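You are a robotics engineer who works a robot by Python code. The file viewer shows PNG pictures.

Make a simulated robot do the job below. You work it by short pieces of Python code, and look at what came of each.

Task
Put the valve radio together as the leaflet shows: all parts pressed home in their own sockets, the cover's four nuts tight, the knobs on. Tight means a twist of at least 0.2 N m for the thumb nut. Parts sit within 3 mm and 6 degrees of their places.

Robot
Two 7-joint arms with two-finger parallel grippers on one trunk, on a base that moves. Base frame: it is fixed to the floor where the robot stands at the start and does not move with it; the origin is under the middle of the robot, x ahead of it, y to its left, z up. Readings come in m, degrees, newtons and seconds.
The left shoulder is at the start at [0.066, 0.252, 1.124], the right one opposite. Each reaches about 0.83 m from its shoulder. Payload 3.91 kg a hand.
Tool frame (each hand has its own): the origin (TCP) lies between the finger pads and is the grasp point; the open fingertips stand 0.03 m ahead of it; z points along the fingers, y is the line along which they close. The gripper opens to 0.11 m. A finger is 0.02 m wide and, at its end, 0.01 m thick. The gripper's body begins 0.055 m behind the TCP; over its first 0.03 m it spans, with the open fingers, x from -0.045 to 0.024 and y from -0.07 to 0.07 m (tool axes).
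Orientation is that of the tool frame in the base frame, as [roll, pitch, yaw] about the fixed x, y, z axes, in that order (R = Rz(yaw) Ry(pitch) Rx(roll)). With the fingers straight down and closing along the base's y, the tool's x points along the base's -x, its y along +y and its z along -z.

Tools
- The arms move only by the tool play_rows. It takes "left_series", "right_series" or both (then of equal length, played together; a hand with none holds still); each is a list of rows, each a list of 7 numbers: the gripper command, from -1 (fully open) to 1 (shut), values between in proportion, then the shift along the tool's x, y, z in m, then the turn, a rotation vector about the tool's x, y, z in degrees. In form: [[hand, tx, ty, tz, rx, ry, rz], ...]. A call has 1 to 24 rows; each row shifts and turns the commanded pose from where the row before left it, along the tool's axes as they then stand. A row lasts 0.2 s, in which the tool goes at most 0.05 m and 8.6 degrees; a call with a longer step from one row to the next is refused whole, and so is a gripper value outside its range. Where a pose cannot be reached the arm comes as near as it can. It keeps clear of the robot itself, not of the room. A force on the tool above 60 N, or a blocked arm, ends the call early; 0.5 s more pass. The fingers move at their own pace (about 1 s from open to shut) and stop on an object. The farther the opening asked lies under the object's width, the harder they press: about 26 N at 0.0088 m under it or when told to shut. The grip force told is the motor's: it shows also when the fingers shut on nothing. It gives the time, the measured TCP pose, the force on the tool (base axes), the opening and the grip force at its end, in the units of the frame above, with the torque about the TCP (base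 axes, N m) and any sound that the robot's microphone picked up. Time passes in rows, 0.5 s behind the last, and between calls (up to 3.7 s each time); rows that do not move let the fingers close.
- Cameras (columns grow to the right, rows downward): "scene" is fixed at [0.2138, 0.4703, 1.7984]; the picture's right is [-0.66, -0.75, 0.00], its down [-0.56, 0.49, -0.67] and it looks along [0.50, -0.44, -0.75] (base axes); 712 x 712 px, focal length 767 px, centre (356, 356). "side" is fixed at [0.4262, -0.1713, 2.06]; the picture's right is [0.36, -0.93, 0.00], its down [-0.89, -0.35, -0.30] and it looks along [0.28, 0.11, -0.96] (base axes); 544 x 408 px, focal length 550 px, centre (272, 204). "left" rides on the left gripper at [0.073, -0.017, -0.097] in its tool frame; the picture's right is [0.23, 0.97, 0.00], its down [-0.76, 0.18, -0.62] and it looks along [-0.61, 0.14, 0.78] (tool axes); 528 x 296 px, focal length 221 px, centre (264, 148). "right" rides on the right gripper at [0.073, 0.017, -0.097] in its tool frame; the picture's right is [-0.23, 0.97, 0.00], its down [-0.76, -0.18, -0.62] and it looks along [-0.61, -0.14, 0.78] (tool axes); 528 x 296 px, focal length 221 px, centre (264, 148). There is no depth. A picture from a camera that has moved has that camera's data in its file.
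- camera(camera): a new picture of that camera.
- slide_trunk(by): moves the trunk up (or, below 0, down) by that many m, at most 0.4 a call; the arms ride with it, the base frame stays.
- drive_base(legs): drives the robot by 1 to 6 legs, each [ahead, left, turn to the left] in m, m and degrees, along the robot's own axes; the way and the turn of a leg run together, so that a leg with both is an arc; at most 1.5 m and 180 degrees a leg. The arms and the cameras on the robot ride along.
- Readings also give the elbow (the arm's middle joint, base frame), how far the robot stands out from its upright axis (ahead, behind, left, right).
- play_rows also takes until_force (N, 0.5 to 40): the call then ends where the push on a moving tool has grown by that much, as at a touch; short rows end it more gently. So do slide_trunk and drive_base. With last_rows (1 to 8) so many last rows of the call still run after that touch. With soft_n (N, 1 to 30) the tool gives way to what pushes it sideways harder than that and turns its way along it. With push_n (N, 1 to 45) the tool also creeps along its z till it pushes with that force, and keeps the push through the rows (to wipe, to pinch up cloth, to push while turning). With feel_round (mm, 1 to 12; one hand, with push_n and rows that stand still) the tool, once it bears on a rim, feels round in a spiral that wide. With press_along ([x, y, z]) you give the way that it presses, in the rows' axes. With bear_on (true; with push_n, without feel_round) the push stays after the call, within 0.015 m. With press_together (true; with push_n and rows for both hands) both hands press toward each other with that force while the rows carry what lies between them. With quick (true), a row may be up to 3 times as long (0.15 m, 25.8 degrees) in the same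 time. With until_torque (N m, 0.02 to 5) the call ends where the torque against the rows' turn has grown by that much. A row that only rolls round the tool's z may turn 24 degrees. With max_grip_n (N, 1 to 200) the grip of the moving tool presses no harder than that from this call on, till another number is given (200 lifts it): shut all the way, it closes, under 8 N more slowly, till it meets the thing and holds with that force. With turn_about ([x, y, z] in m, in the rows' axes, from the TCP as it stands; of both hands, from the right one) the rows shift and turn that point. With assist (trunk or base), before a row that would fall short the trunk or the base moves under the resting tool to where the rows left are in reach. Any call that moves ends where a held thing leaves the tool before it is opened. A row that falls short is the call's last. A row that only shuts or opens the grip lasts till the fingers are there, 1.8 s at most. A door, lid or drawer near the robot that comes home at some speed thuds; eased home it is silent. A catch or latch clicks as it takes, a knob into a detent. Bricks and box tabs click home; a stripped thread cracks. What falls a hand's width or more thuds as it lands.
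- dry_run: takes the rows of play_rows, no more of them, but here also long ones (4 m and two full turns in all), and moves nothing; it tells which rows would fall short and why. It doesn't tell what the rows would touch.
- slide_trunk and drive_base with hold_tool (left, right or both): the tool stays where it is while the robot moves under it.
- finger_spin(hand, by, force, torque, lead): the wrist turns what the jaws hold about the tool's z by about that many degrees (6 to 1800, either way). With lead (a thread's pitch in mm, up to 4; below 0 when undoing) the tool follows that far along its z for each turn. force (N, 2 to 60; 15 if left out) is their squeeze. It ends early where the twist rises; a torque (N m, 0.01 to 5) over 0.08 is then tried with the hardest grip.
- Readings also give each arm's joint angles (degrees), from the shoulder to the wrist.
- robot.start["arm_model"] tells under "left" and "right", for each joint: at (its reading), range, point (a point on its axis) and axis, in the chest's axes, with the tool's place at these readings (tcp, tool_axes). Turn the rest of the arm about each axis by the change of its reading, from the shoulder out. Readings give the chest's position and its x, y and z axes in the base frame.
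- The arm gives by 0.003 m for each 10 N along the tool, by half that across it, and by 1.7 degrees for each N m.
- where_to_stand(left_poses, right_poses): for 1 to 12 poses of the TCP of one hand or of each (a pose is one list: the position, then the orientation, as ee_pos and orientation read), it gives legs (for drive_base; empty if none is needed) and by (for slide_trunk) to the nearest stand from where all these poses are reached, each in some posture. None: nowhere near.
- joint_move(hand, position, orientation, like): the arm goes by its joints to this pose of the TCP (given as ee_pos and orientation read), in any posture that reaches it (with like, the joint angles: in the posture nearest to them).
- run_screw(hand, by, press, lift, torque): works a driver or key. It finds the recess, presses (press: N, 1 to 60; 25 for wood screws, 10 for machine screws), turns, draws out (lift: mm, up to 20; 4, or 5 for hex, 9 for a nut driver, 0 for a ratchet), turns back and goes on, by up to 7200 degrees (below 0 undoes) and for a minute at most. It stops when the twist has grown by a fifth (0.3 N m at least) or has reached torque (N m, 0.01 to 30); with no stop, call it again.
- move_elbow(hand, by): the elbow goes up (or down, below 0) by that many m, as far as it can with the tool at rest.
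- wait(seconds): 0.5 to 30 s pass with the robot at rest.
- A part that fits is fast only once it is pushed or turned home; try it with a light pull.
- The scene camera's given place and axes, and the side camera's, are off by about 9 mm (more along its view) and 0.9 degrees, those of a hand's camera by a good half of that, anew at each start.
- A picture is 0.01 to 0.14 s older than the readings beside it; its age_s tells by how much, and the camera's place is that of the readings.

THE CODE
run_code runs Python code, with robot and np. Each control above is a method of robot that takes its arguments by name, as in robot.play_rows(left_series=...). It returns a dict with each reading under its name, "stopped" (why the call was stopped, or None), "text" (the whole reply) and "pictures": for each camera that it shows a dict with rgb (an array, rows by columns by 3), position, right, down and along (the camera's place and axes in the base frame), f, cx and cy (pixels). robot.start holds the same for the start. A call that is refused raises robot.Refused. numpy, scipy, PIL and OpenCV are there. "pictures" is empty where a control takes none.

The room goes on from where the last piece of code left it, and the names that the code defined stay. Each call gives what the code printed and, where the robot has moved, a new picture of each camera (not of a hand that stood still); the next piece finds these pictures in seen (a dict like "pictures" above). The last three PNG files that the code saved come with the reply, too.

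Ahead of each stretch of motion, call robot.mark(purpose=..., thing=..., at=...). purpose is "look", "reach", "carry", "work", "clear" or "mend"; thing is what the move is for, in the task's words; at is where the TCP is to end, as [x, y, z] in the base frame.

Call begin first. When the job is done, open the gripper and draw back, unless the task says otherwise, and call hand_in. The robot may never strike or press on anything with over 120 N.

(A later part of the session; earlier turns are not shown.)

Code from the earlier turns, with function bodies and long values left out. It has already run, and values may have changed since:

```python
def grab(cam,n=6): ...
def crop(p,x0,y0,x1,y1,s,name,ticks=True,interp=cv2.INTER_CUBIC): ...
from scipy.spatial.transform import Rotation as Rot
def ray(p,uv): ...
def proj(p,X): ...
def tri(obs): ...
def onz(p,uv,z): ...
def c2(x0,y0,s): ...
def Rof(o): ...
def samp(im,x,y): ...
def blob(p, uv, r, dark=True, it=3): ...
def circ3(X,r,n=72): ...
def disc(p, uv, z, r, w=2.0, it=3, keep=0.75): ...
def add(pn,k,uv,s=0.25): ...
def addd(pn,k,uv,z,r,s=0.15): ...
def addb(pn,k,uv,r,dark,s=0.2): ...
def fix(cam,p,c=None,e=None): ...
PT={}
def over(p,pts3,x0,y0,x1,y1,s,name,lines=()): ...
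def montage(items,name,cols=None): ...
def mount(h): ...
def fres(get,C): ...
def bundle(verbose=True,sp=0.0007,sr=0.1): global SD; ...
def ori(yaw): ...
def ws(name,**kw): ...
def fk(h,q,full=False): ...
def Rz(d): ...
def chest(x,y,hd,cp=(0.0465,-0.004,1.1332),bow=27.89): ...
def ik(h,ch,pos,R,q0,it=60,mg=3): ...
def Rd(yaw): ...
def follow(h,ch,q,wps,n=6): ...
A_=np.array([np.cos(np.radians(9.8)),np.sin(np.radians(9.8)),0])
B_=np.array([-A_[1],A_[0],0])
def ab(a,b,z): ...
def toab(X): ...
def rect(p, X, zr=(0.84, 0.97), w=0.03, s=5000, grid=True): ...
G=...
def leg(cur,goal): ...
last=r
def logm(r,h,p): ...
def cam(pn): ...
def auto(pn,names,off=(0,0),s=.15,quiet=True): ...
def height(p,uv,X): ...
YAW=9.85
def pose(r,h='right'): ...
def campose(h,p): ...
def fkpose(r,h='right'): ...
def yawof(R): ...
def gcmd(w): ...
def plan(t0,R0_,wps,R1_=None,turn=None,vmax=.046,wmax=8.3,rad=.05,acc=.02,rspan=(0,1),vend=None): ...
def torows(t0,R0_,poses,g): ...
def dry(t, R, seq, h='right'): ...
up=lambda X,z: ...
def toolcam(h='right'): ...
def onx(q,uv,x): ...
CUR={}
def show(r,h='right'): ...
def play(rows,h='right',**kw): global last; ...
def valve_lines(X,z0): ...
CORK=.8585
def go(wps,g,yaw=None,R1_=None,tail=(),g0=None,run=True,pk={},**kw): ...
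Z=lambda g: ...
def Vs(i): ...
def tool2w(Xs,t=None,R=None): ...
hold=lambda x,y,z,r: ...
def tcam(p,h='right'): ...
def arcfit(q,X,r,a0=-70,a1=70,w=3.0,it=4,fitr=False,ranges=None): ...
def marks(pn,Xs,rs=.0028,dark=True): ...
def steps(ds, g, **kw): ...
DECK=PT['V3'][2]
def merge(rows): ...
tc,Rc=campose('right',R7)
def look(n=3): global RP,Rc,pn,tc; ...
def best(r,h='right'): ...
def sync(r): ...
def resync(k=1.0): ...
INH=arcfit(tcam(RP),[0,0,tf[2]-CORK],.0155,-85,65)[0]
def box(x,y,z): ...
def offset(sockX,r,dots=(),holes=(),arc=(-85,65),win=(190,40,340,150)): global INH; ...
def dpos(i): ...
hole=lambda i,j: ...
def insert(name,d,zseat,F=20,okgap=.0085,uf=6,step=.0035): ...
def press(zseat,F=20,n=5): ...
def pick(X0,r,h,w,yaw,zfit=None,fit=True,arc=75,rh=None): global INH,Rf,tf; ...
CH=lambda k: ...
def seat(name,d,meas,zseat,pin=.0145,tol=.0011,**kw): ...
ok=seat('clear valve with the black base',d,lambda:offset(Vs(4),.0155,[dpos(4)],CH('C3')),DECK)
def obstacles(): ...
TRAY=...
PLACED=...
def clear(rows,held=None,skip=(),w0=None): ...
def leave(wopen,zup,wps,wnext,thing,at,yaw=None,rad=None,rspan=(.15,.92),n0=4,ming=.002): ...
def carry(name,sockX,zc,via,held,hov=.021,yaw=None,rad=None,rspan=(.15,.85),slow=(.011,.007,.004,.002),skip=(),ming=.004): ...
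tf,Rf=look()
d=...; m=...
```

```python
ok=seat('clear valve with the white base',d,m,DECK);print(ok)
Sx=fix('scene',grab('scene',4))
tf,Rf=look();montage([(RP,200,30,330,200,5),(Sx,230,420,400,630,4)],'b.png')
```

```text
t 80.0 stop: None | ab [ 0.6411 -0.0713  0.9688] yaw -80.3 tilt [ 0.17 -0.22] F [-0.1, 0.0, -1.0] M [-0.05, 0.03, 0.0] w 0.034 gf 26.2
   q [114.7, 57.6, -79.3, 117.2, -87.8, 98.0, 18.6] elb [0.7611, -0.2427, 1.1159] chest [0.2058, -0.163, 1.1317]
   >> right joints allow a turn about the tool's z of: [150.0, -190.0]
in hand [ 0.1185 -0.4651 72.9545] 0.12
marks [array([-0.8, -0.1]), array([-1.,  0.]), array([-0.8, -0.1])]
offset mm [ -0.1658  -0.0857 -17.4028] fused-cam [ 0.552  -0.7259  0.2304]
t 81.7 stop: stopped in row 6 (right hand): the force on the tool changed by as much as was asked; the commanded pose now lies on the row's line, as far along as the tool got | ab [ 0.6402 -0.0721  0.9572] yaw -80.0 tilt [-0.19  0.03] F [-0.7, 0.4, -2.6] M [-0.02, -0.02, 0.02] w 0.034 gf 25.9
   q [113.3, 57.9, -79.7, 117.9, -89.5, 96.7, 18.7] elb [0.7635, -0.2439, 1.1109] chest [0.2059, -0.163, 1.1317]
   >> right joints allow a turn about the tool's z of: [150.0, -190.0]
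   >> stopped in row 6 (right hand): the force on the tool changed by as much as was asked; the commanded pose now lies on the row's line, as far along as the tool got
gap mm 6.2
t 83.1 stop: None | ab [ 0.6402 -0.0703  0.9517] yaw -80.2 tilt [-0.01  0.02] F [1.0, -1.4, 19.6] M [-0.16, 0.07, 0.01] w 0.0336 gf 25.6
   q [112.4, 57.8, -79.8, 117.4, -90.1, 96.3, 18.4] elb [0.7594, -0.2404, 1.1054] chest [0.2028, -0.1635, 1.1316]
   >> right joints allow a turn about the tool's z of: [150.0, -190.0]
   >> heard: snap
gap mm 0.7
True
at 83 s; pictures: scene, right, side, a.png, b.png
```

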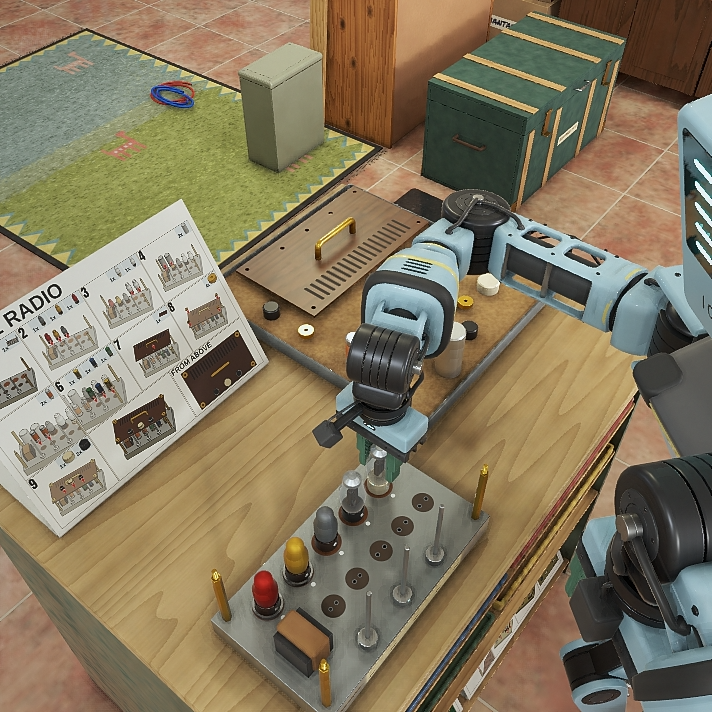

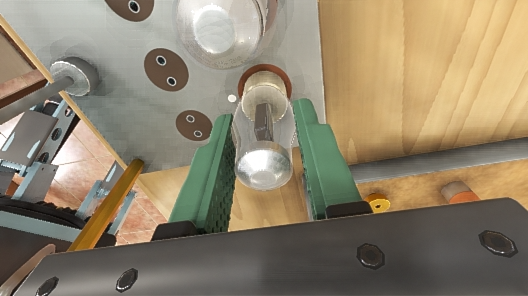

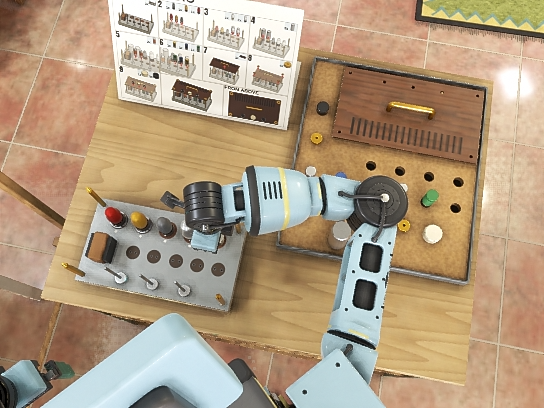

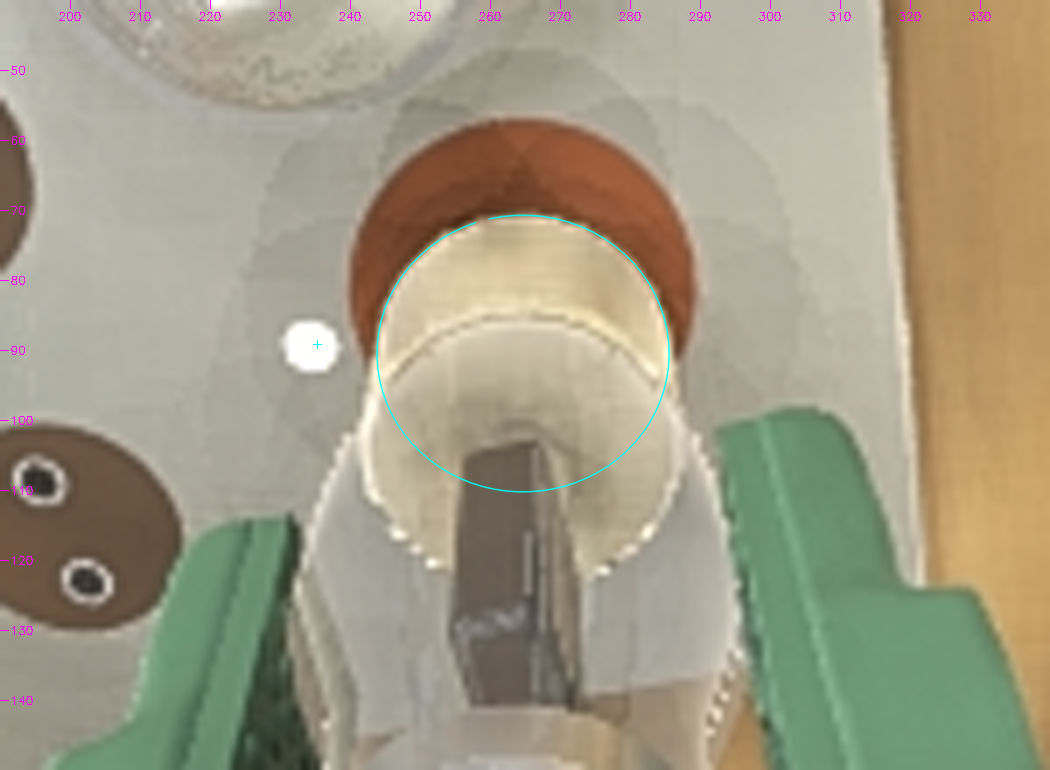

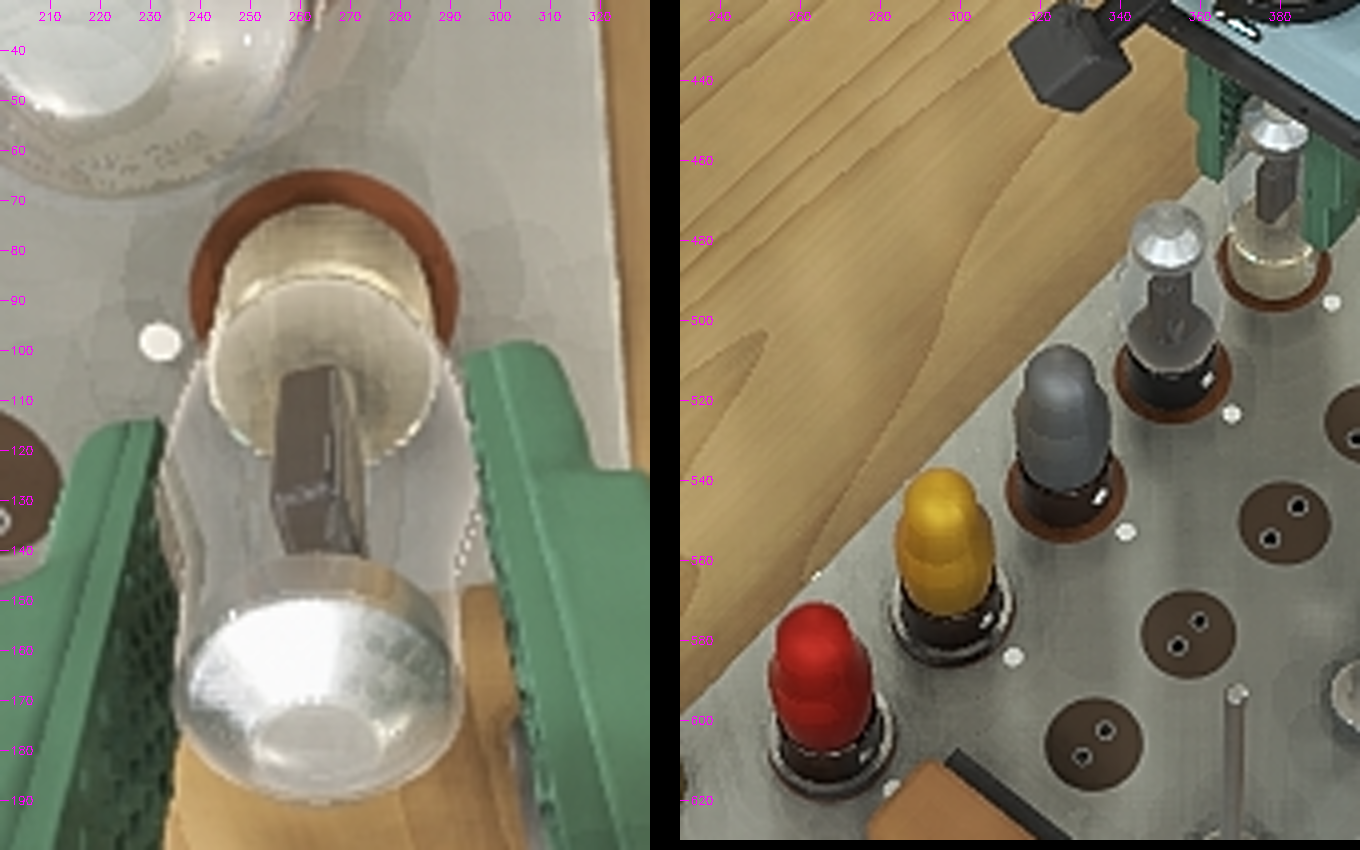

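```python
PLACED['wht']=(Vs(5),.018,DECK+.092)
CUR['t']=tf-[0,0,.009]
G['can1']=up(PT['can1'],CORK);print(toab(PT['can1']),toab(PT['can2']))
if leave(.046,1.05,[up(G['can1']+.03*B_-.006*A_,1.04),up(G['can1'],1.0)],.063,('clear valve with the white base','screening can'),up(G['can1'],CORK+.084),yaw=YAW-90,rad=[.025,.04]):
    tf=resync(.5)
    print(disc(cam(pn),proj(cam(pn),PT['can1']),PT['can1'][2],.021,w=3),proj(cam(pn),PT['can1']))
    print(arcfit(cam(pn),G['can1'],.0215,YAW+90-70,YAW+90+70,fitr=True),G['can1'])
    over(cam(pn),[],170,10,370,200,5,'b.png',[circ3(G['can1'],.0215),circ3(PT['can1'],.021)])
```

```text
[ 0.6974 -0.33    0.944 ] [ 0.7705 -0.3588  0.944 ]
   gaps mm [(('postFR', 'body'), 4), (('wht', 'f-1'), 5), (('wht', 'F-1'), 5), (('wht', 'f1'), 5)]
t 84.5 stop: None | ab [ 0.6404 -0.07    0.9519] yaw -80.2 tilt [ 0.34 -0.21] F [0.6, 0.1, 0.0] M [0.03, 0.0, 0.01] w 0.0458 gf 0.0
   q [112.4, 57.7, -79.6, 117.4, -89.8, 96.5, 18.4] elb [0.7627, -0.2465, 1.1088] chest [0.2039, -0.1628, 1.1315]
   >> right joints allow a turn about the tool's z of: [150.0, -190.0]
t 86.9 stop: None | ab [ 0.6965 -0.3329  1.0024] yaw -80.1 tilt [0.1  0.16] F [-0.5, -0.2, -0.1] M [0.0, 0.01, 0.03] w 0.0636 gf 0.1
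   q [115.6, 106.3, -72.9, 129.3, -80.0, 100.6, -17.1] elb [0.6795, -0.5031, 1.13] chest [0.2057, -0.164, 1.1281]
   >> right joints allow a turn about the tool's z of: [190.0, -150.0]
   rows 10 err mm [-0.9 -2.9  2.4]
(array([266.1278,  98.6278]), np.float64(0.02112594729114604), np.float64(0.16128067179050054)) [264.744   98.0838]
(array([ 0.7443, -0.2042,  0.8585]), np.float64(0.019158187430918433), np.float64(0.4001204500508949)) [ 0.7434 -0.2064  0.8585]
at 87 s; pictures: scene, right, side, b.png
```

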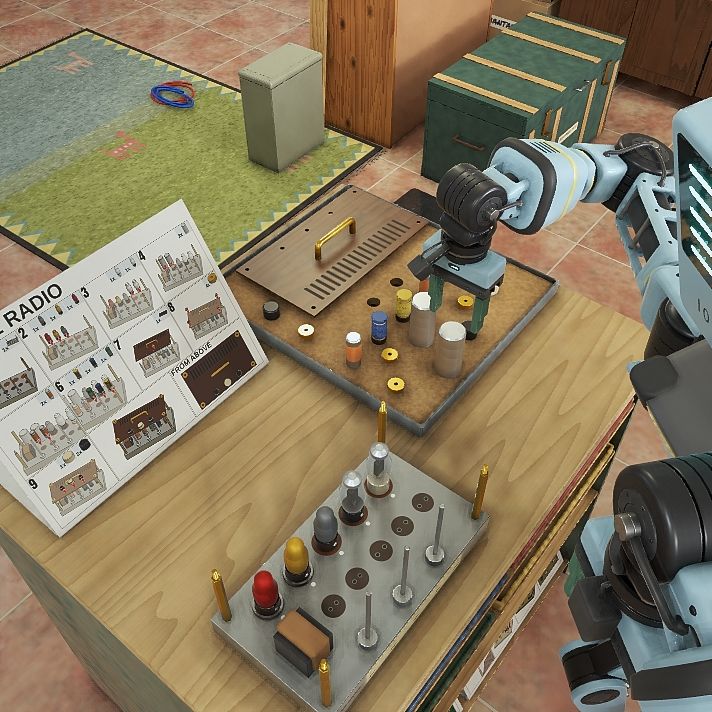

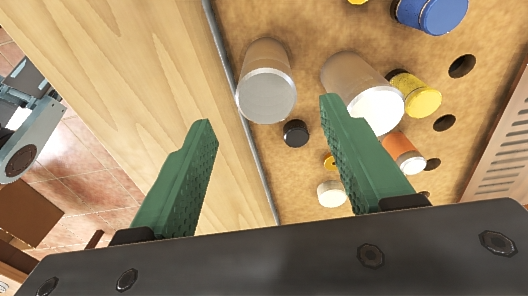

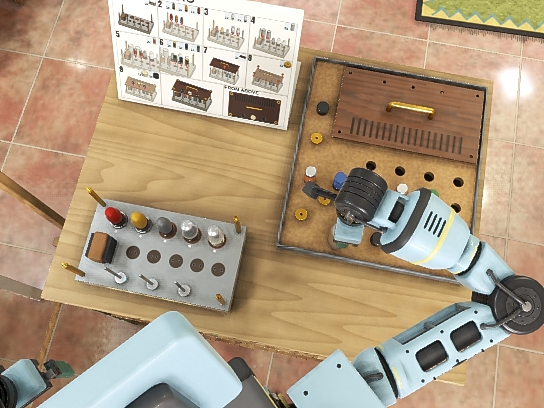

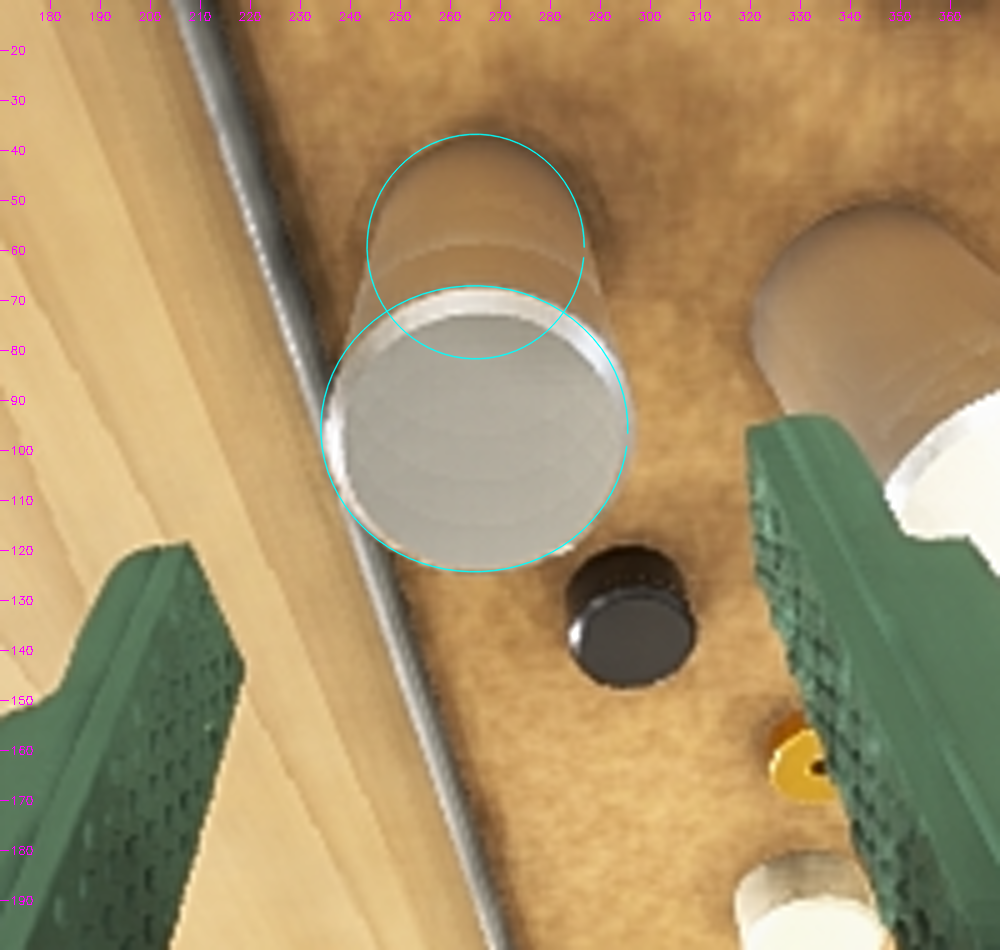

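```python
def picktop(Xt,rt,rb,h,w,yaw,synced=False,inh=True,maxg=None):
    global INH,tf,Rf
    if not synced: tf=resync(.5)
    q=cam(pn);c,rr,e=disc(q,proj(q,Xt),Xt[2],rt,w=3.5);X=onz(q,c,Xt[2]);dev=X-Xt
    over(q,[],170,10,370,200,5,'b.png',[circ3(X,rr),circ3(up(X,CORK),rb)])
    X=X+(tf-tc)*[1,1,0];print('part at',toab(X),'dev',toab(dev)*1e3,round(rr,4),round(e,2))
    if np.linalg.norm(dev)>.004 or e>.5: print('doubt');return False
    go([up(X,CUR['t'][2]-.6*(CUR['t'][2]-CORK-h)),up(X,CORK+h)],gcmd(w),R1_=Rd(yaw),tail=[Z(1)],pk=dict(vmax=.03,acc=.012,rad=.02))
    tf,Rf=look();INH=np.array([0,0,tf[2]-CORK])
    if inh:
        INH,_,e=arcfit(tcam(RP),INH,rb,-75,55);print('in hand',INH*1e3,round(e,2))
    q=tcam(RP);over(q,[],190,40,340,220,5,'c.png',[circ3(INH,rb),circ3(INH-[0,0,Xt[2]-CORK],rt)])
    return True
picktop(PT['can1'],.021,.0215,.084,.063,YAW-90,synced=True)
```

```text
part at [ 0.6976 -0.3312  0.944 ] dev [ 0.8312 -0.5981  0.    ] 0.0211 0.18
t 89.1 stop: None | ab [ 0.6986 -0.3299  0.9415] yaw -80.1 tilt [0.05 0.08] F [-0.7, 0.8, 0.3] M [0.0, -0.01, -0.01] w 0.0427 gf 26.4
   q [112.9, 107.2, -83.5, 130.7, -87.9, 90.0, -17.5] elb [0.6714, -0.5079, 1.1308] chest [0.206, -0.1623, 1.1298]
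   >> right joints allow a turn about the tool's z of: [190.0, -150.0]
   rows 5 err mm [ 1.   1.3 -1. ]
in hand [-0.4708 -0.0561 82.5364] 0.19
at 89 s; pictures: scene, right, side, b.png, c.png
```

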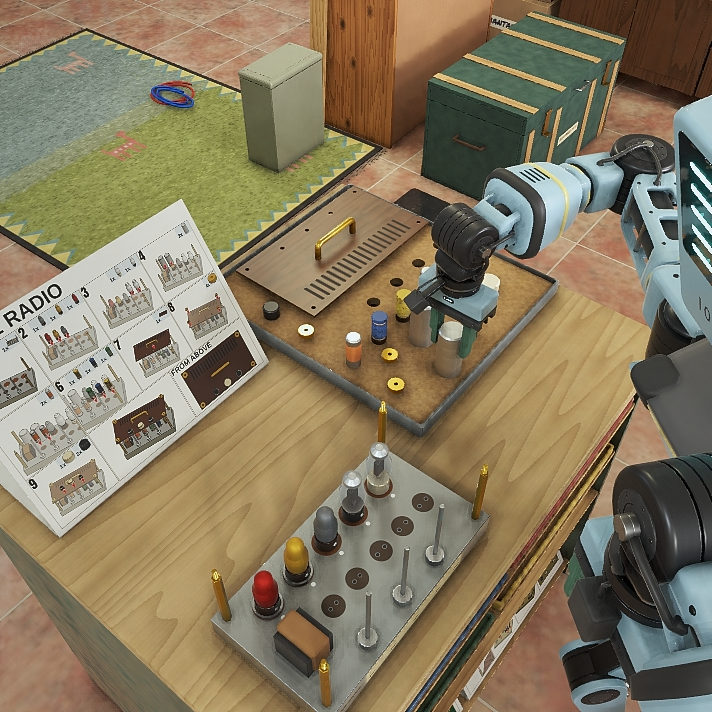

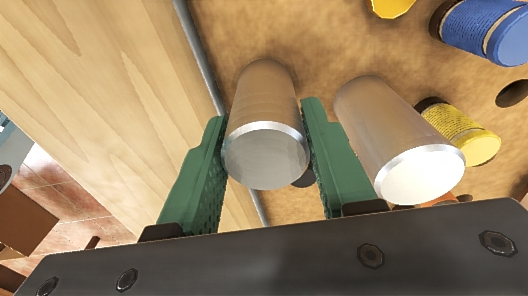

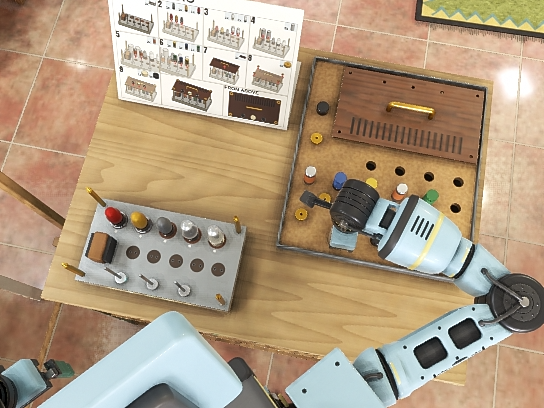

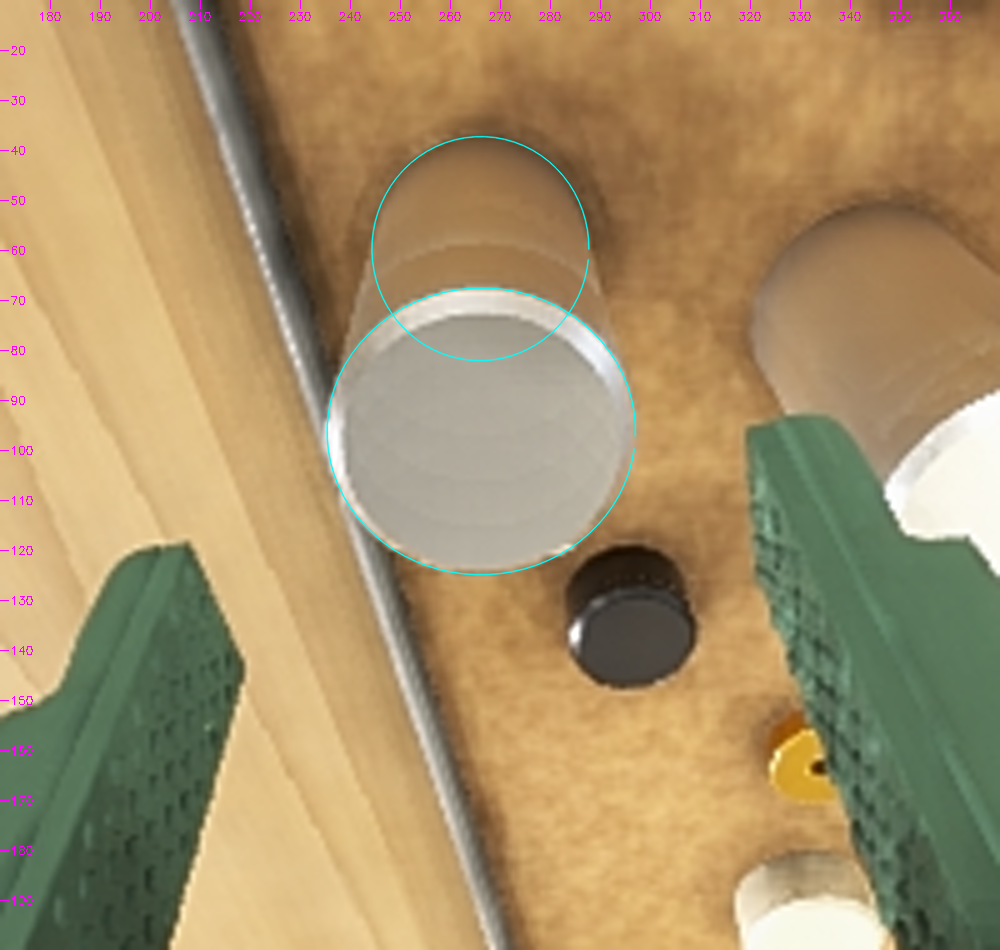

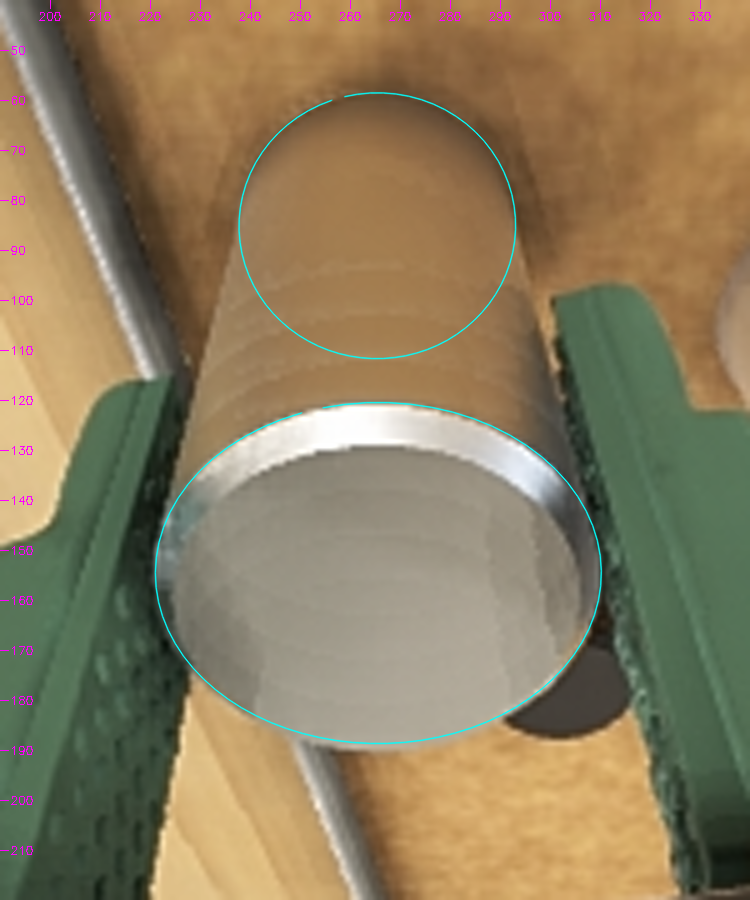

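```python
del TRAY['can1']
if carry('screening can',Vs(1),1.072,[ab(.735,-.11,0),ab(.70,.08,0)],(.0215,.083),hov=.086,rad=[.04,.08,.05,.015],slow=(.004,.002),skip=('red',)):
    m=lambda:offset(Vs(1),.0215,[dpos(1)],[],arc=(-75,55),win=(170,10,340,170));d=m()
```

```text
gaps mm [(('trafo1', 'f-1'), 9), (('trafo3', 'f-1'), 12), (('trafo1', 'part'), 18), (('amb', 'part'), 19)]
t 93.1 stop: None | ab [0.6418 0.1561 1.0427] yaw -80.2 tilt [-0.05 -0.21] F [-1.0, 0.5, 0.1] M [0.01, 0.02, -0.01] w 0.0427 gf 25.6
   q [128.3, 16.4, -87.3, 61.6, -84.0, 99.7, 4.9] elb [0.6555, -0.0352, 1.1808] chest [0.2061, -0.1623, 1.1301]
   >> right joints allow a turn about the tool's z of: [170.0, -170.0]
   rows 18 err mm [ 2.   2.  -9.8]
   err mm [ 2.   2.  -3.8]
in hand [-0.4211 -0.1667 82.5364] 0.15
marks [array([-1.6,  1.2])]
offset mm [ -0.8512  -2.1479 -80.9832] fused-cam [ 1.5055 -0.8696  0.7221]
at 93 s; pictures: scene, right, side, a.png
```

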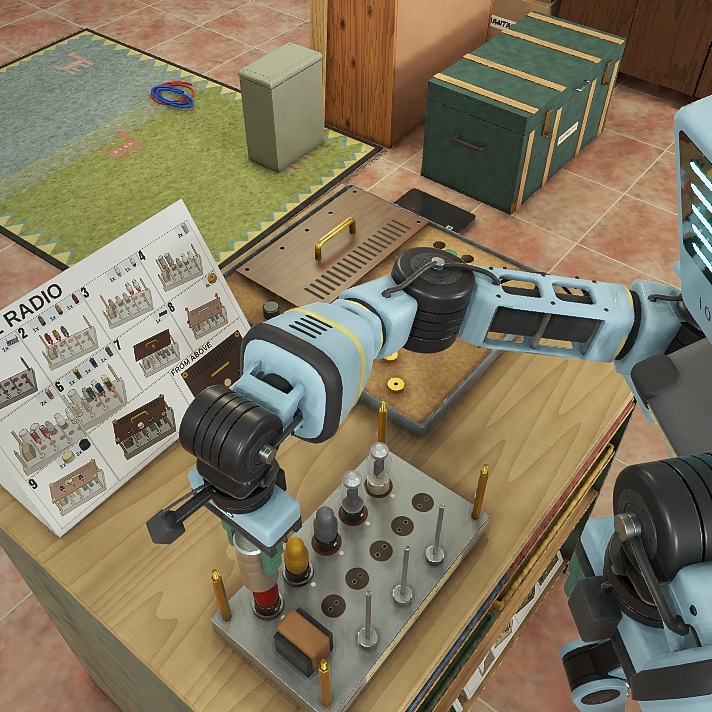

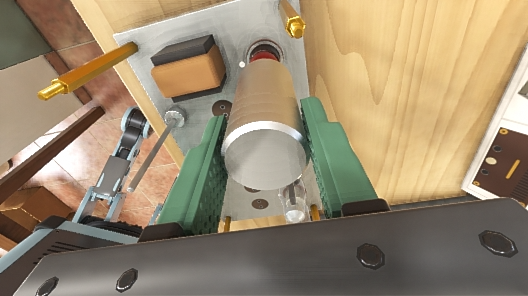

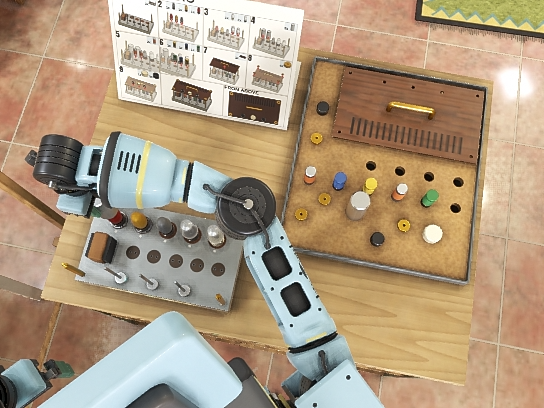

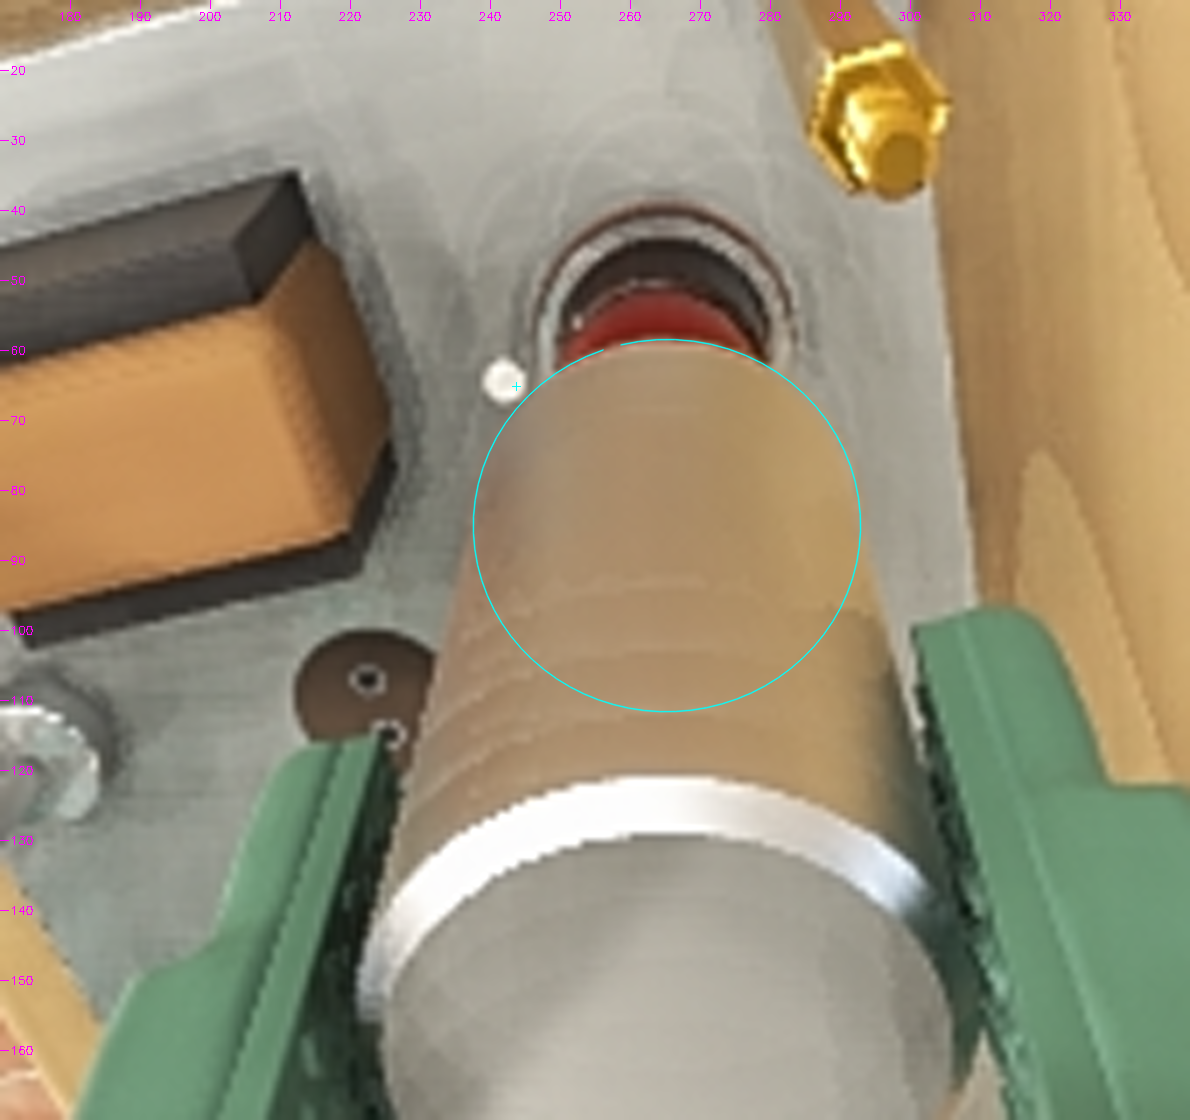

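```python
robot.mark(purpose='carry',thing='screening can',at=[float(x) for x in CUR['t']+d])
def lower(d,rest,fr=(.08,.17,.22,.22,.17,.09,.05),lat=(.6,.4)):
    dz=d[2]+rest;lat=list(lat)+[0]*len(fr)
    return steps([[d[0]*lat[i],d[1]*lat[i],dz*f] for i,f in enumerate(fr)],1)
lower(d,.021)
def offcan(i):
    global INH
    tf,Rf=look();INH,_,e=arcfit(tcam(RP),INH,.0215,-75,55,w=2);print('in hand',INH*1e3,round(e,2))
    X,rr,e=arcfit(cam(pn),Vs(i),.0201,YAW+90-35,YAW+90+45,w=2.5);print('rim',toab(X-Vs(i))*1e3,round(e,2),'fused-cam',toab(tf-tc)*1e3)
    over(cam(pn),[dpos(i)],210,30,320,120,10,'a.png',[tool2w(circ3(INH,.0215)),circ3(X,.0201)[10:45]])
    d=X-tool2w(INH);print('offset mm',toab(d)*1e3);return d
d=offcan(1);crop(RP,210,30,320,120,10,'b.png')
```

```text
t 94.8 stop: None | ab [0.6408 0.1533 0.9837] yaw -80.2 tilt [-0.03 -0.21] F [-0.5, -0.4, 0.2] M [-0.02, -0.04, -0.02] w 0.0427 gf 25.8
   q [123.1, 18.5, -88.9, 66.3, -86.7, 94.5, 6.9] elb [0.6651, -0.0414, 1.1498] chest [0.206, -0.1623, 1.1301]
   >> right joints allow a turn about the tool's z of: [160.0, -170.0]
in hand [-0.4933 -0.2529 82.5364] 0.34
rim [-1.4269 -0.3799  0.    ] 0.08 fused-cam [ 0.8201 -0.249   0.0912]
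offset mm [ -0.6761   0.4394 -22.9626]
at 95 s; pictures: scene, right, side, a.png, b.png
```

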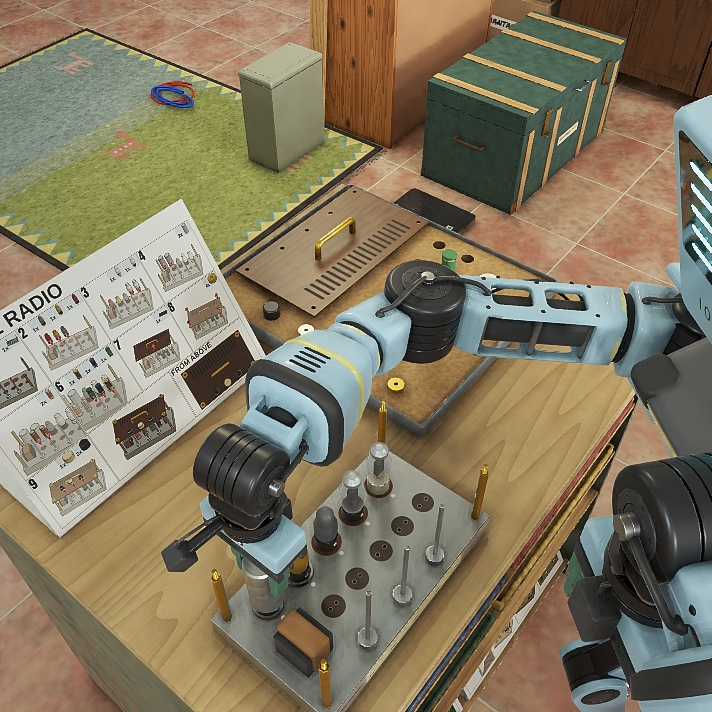

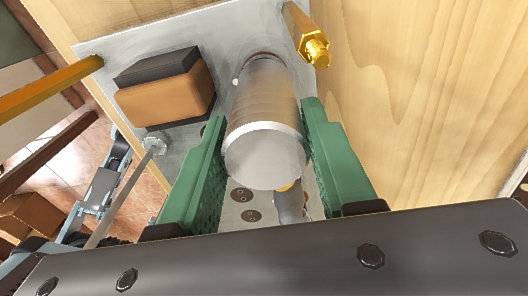

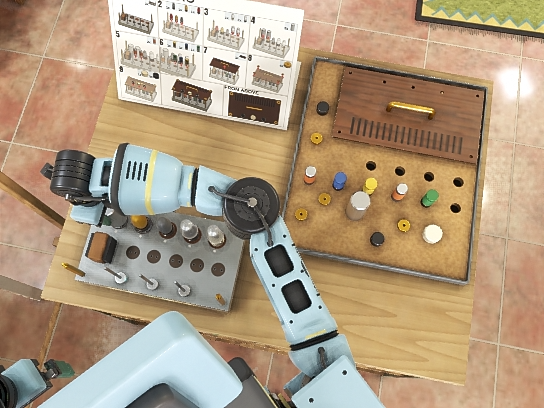

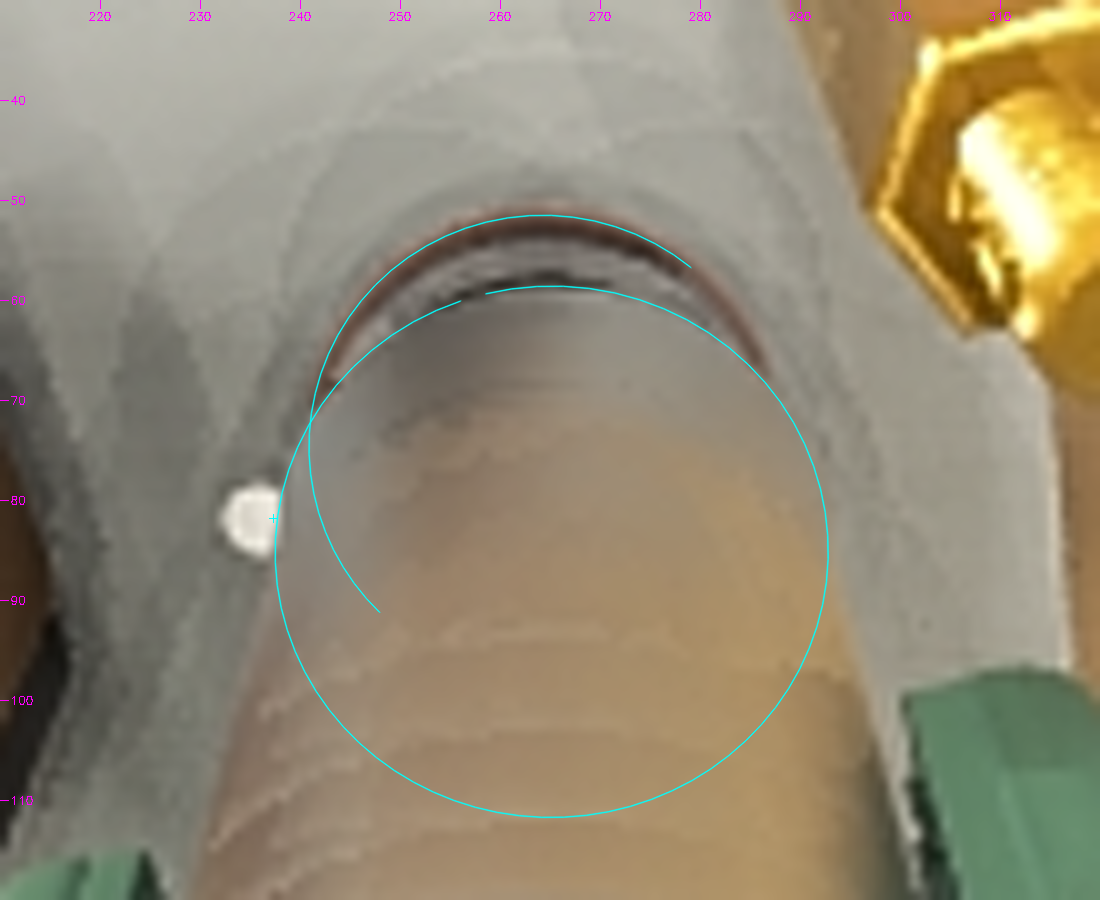

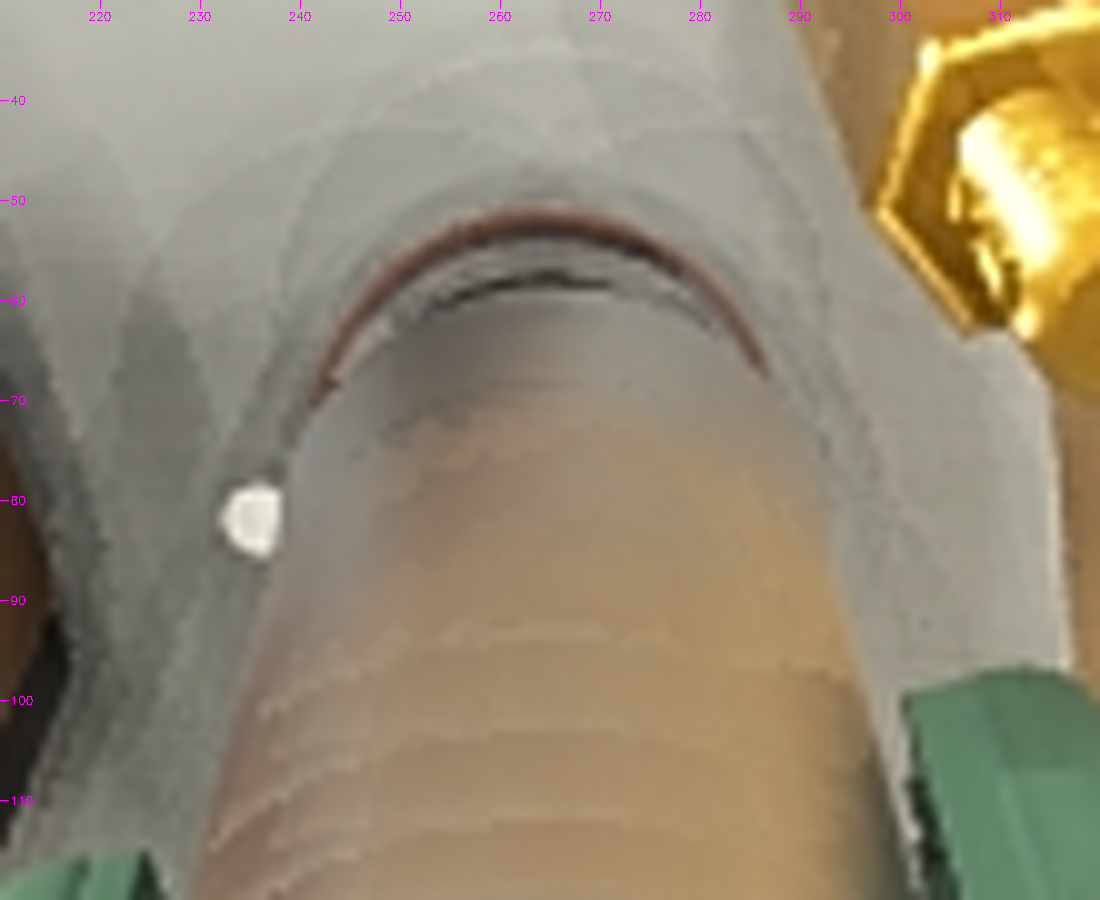

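```python
ok=insert('screening can',d+ab(0,.0002,0),DECK);print(ok)
tf,Rf=look();Sx=fix('scene',grab('scene',4));montage([(RP,200,30,330,200,5),(Sx,220,530,330,640,7)],'b.png')
```

```text
t 96.8 stop: None | ab [0.6397 0.1539 0.9614] yaw -80.2 tilt [-0.14 -0.09] F [0.3, -0.6, 3.9] M [0.04, -0.07, 0.01] w 0.0427 gf 26.2
   q [121.1, 18.6, -89.6, 66.8, -88.0, 92.4, 7.2] elb [0.6676, -0.0414, 1.1376] chest [0.2058, -0.1627, 1.1302]
   >> right joints allow a turn about the tool's z of: [160.0, -170.0]
   >> heard: snap
gap mm 0.9
t 98.0 stop: None | ab [0.6389 0.1535 0.9612] yaw -80.2 tilt [-0.11  0.02] F [0.8, -0.4, 20.1] M [-0.18, 0.0, 0.02] w 0.0427 gf 26.0
   q [121.0, 18.5, -89.6, 66.5, -88.1, 92.4, 7.0] elb [0.6662, -0.0401, 1.1382] chest [0.2035, -0.1644, 1.1301]
   >> right joints allow a turn about the tool's z of: [160.0, -180.0]
gap mm 0.7
False
at 98 s; pictures: scene, right, side, b.png
```

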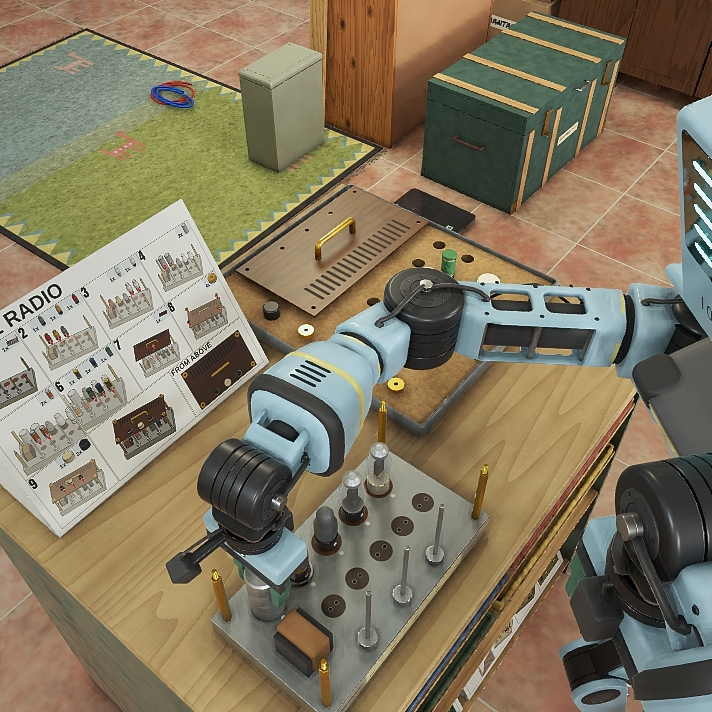

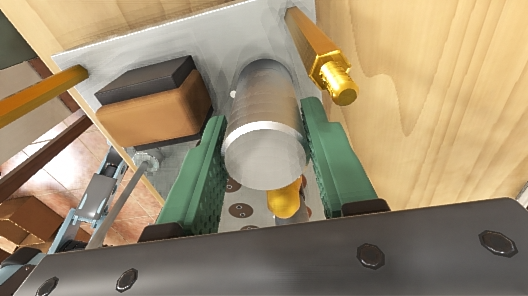

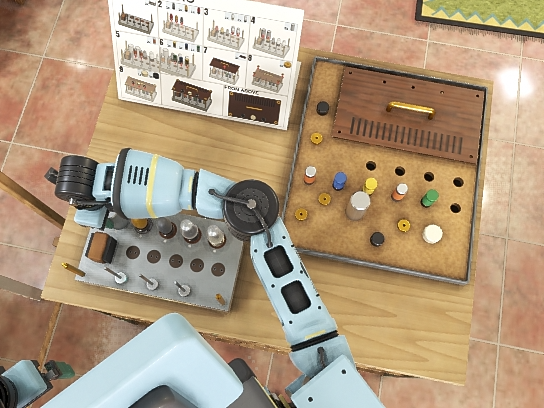

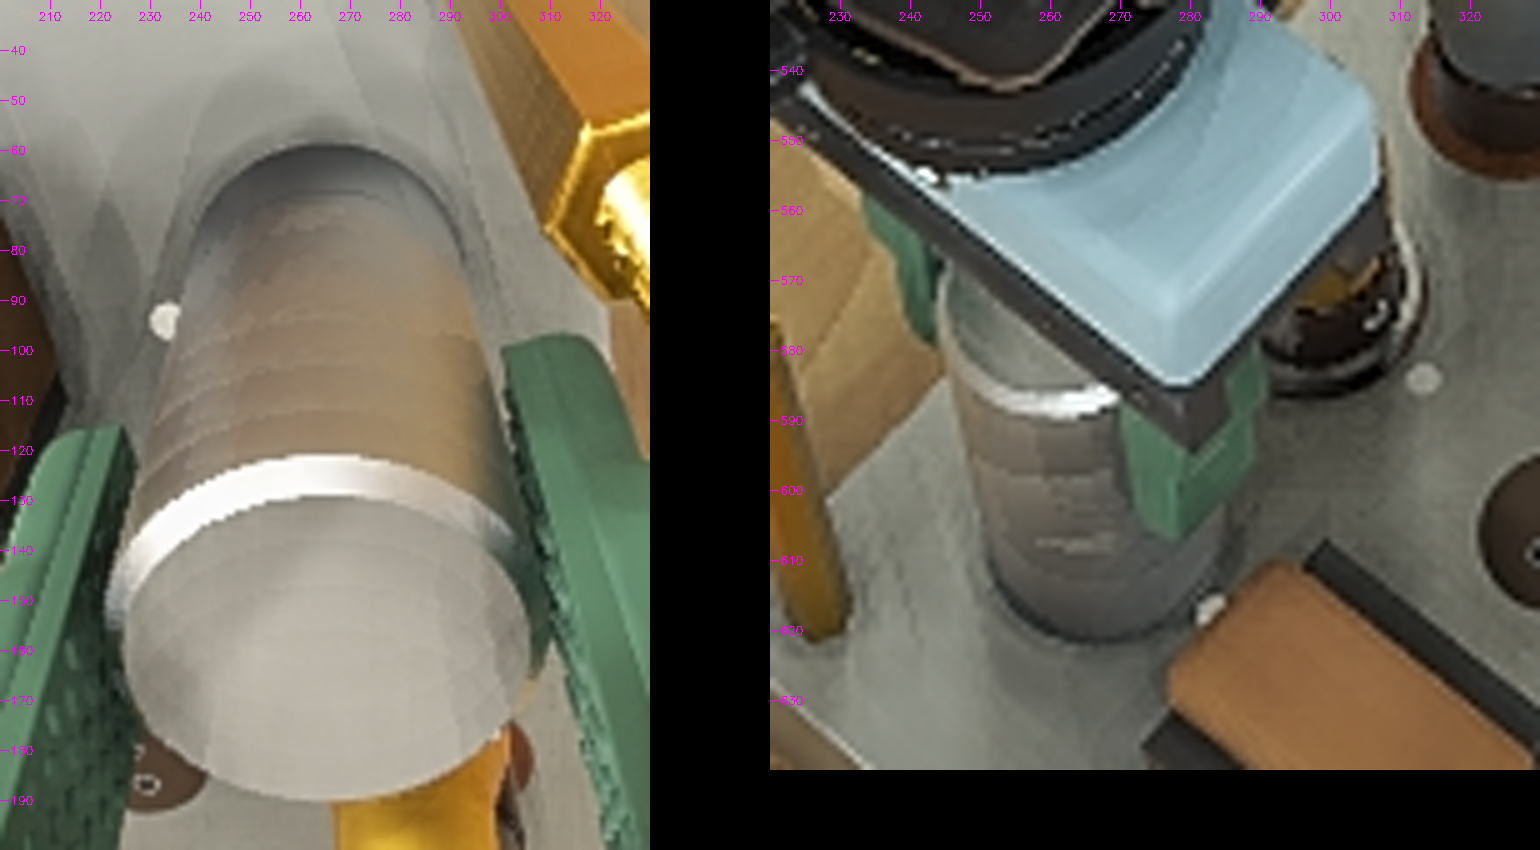

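```python
def insert(name,d,zseat,F=20,okgap=.0085,uf=6,step=.0035,over_=.002):
    global PUSHED
    robot.mark(purpose='work',thing=name,at=[float(x) for x in CUR['t']+d])
    n=int(np.ceil((-d[2]+over_)/step));dz=(d[2]-over_)/n
    r=steps([[d[0]*.6,d[1]*.6,dz],[d[0]*.4,d[1]*.4,dz]]+[[0,0,dz]]*(n-2),1,until_force=uf)
    gap=best(last)[0][2]-INH[2]-zseat;print('gap mm %.1f'%(gap*1e3));PUSHED=0
    if 'snap' in r['text'] and gap<.0018: return True
    if gap>okgap: return False
    PUSHED=F;return press(zseat,F)
PLACED['red']=(Vs(1),.0215,DECK+.087)
CUR['t']=tf-[0,0,.009]
G['can2']=up(PT['can2'],CORK)
if leave(.054,1.05,[up(G['can2']+.03*B_-.006*A_,1.04),up(G['can2'],1.0)],.063,('screening can','second screening can'),up(G['can2'],CORK+.084),yaw=YAW-90,rad=[.03,.04]):
    picktop(PT['can2'],.021,.0215,.084,.063,YAW-90)
```

```text
gaps mm [(('trafo1', 'f-1'), 3), (('red', 'f1'), 5), (('red', 'F1'), 5), (('red', 'f-1'), 6)]
t 99.5 stop: None | ab [0.6407 0.1543 0.9614] yaw -80.2 tilt [-0.1  -0.04] F [0.1, 0.2, 0.3] M [-0.01, 0.02, 0.01] w 0.0538 gf 0.1
   q [121.1, 18.7, -89.5, 66.9, -88.1, 92.5, 7.2] elb [0.6651, -0.0401, 1.1383] chest [0.2069, -0.1611, 1.1297]
   >> right joints allow a turn about the tool's z of: [160.0, -170.0]
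t 103.0 stop: None | ab [ 0.7723 -0.3595  1.0003] yaw -80.1 tilt [-0.01  0.02] F [0.0, 1.0, 0.2] M [0.0, 0.02, 0.0] w 0.0628 gf 0.0
   q [124.2, 103.5, -81.3, 113.4, -85.5, 103.5, -30.8] elb [0.6863, -0.4928, 1.115] chest [0.2069, -0.1624, 1.1261]
   >> right joints allow a turn about the tool's z of: [200.0, -140.0]
   rows 16 err mm [ 1.8 -0.8  0.3]
part at [ 0.7707 -0.3598  0.944 ] dev [-0.3551 -1.06    0.    ] 0.0213 0.21
t 105.2 stop: None | ab [ 0.7693 -0.3597  0.9421] yaw -80.2 tilt [-0.01 -0.02] F [0.4, 0.1, 0.0] M [0.0, 0.02, 0.01] w 0.0416 gf 26.2
   q [118.7, 105.1, -89.3, 115.3, -89.6, 91.5, -30.8] elb [0.6809, -0.5029, 1.1241] chest [0.2045, -0.1634, 1.1344]
   >> right joints allow a turn about the tool's z of: [200.0, -140.0]
   rows 5 err mm [-1.4  0.1 -0.4]
in hand [ 0.1609  0.0647 83.3456] 0.22
at 105 s; pictures: scene, right, side, b.png, c.png
```

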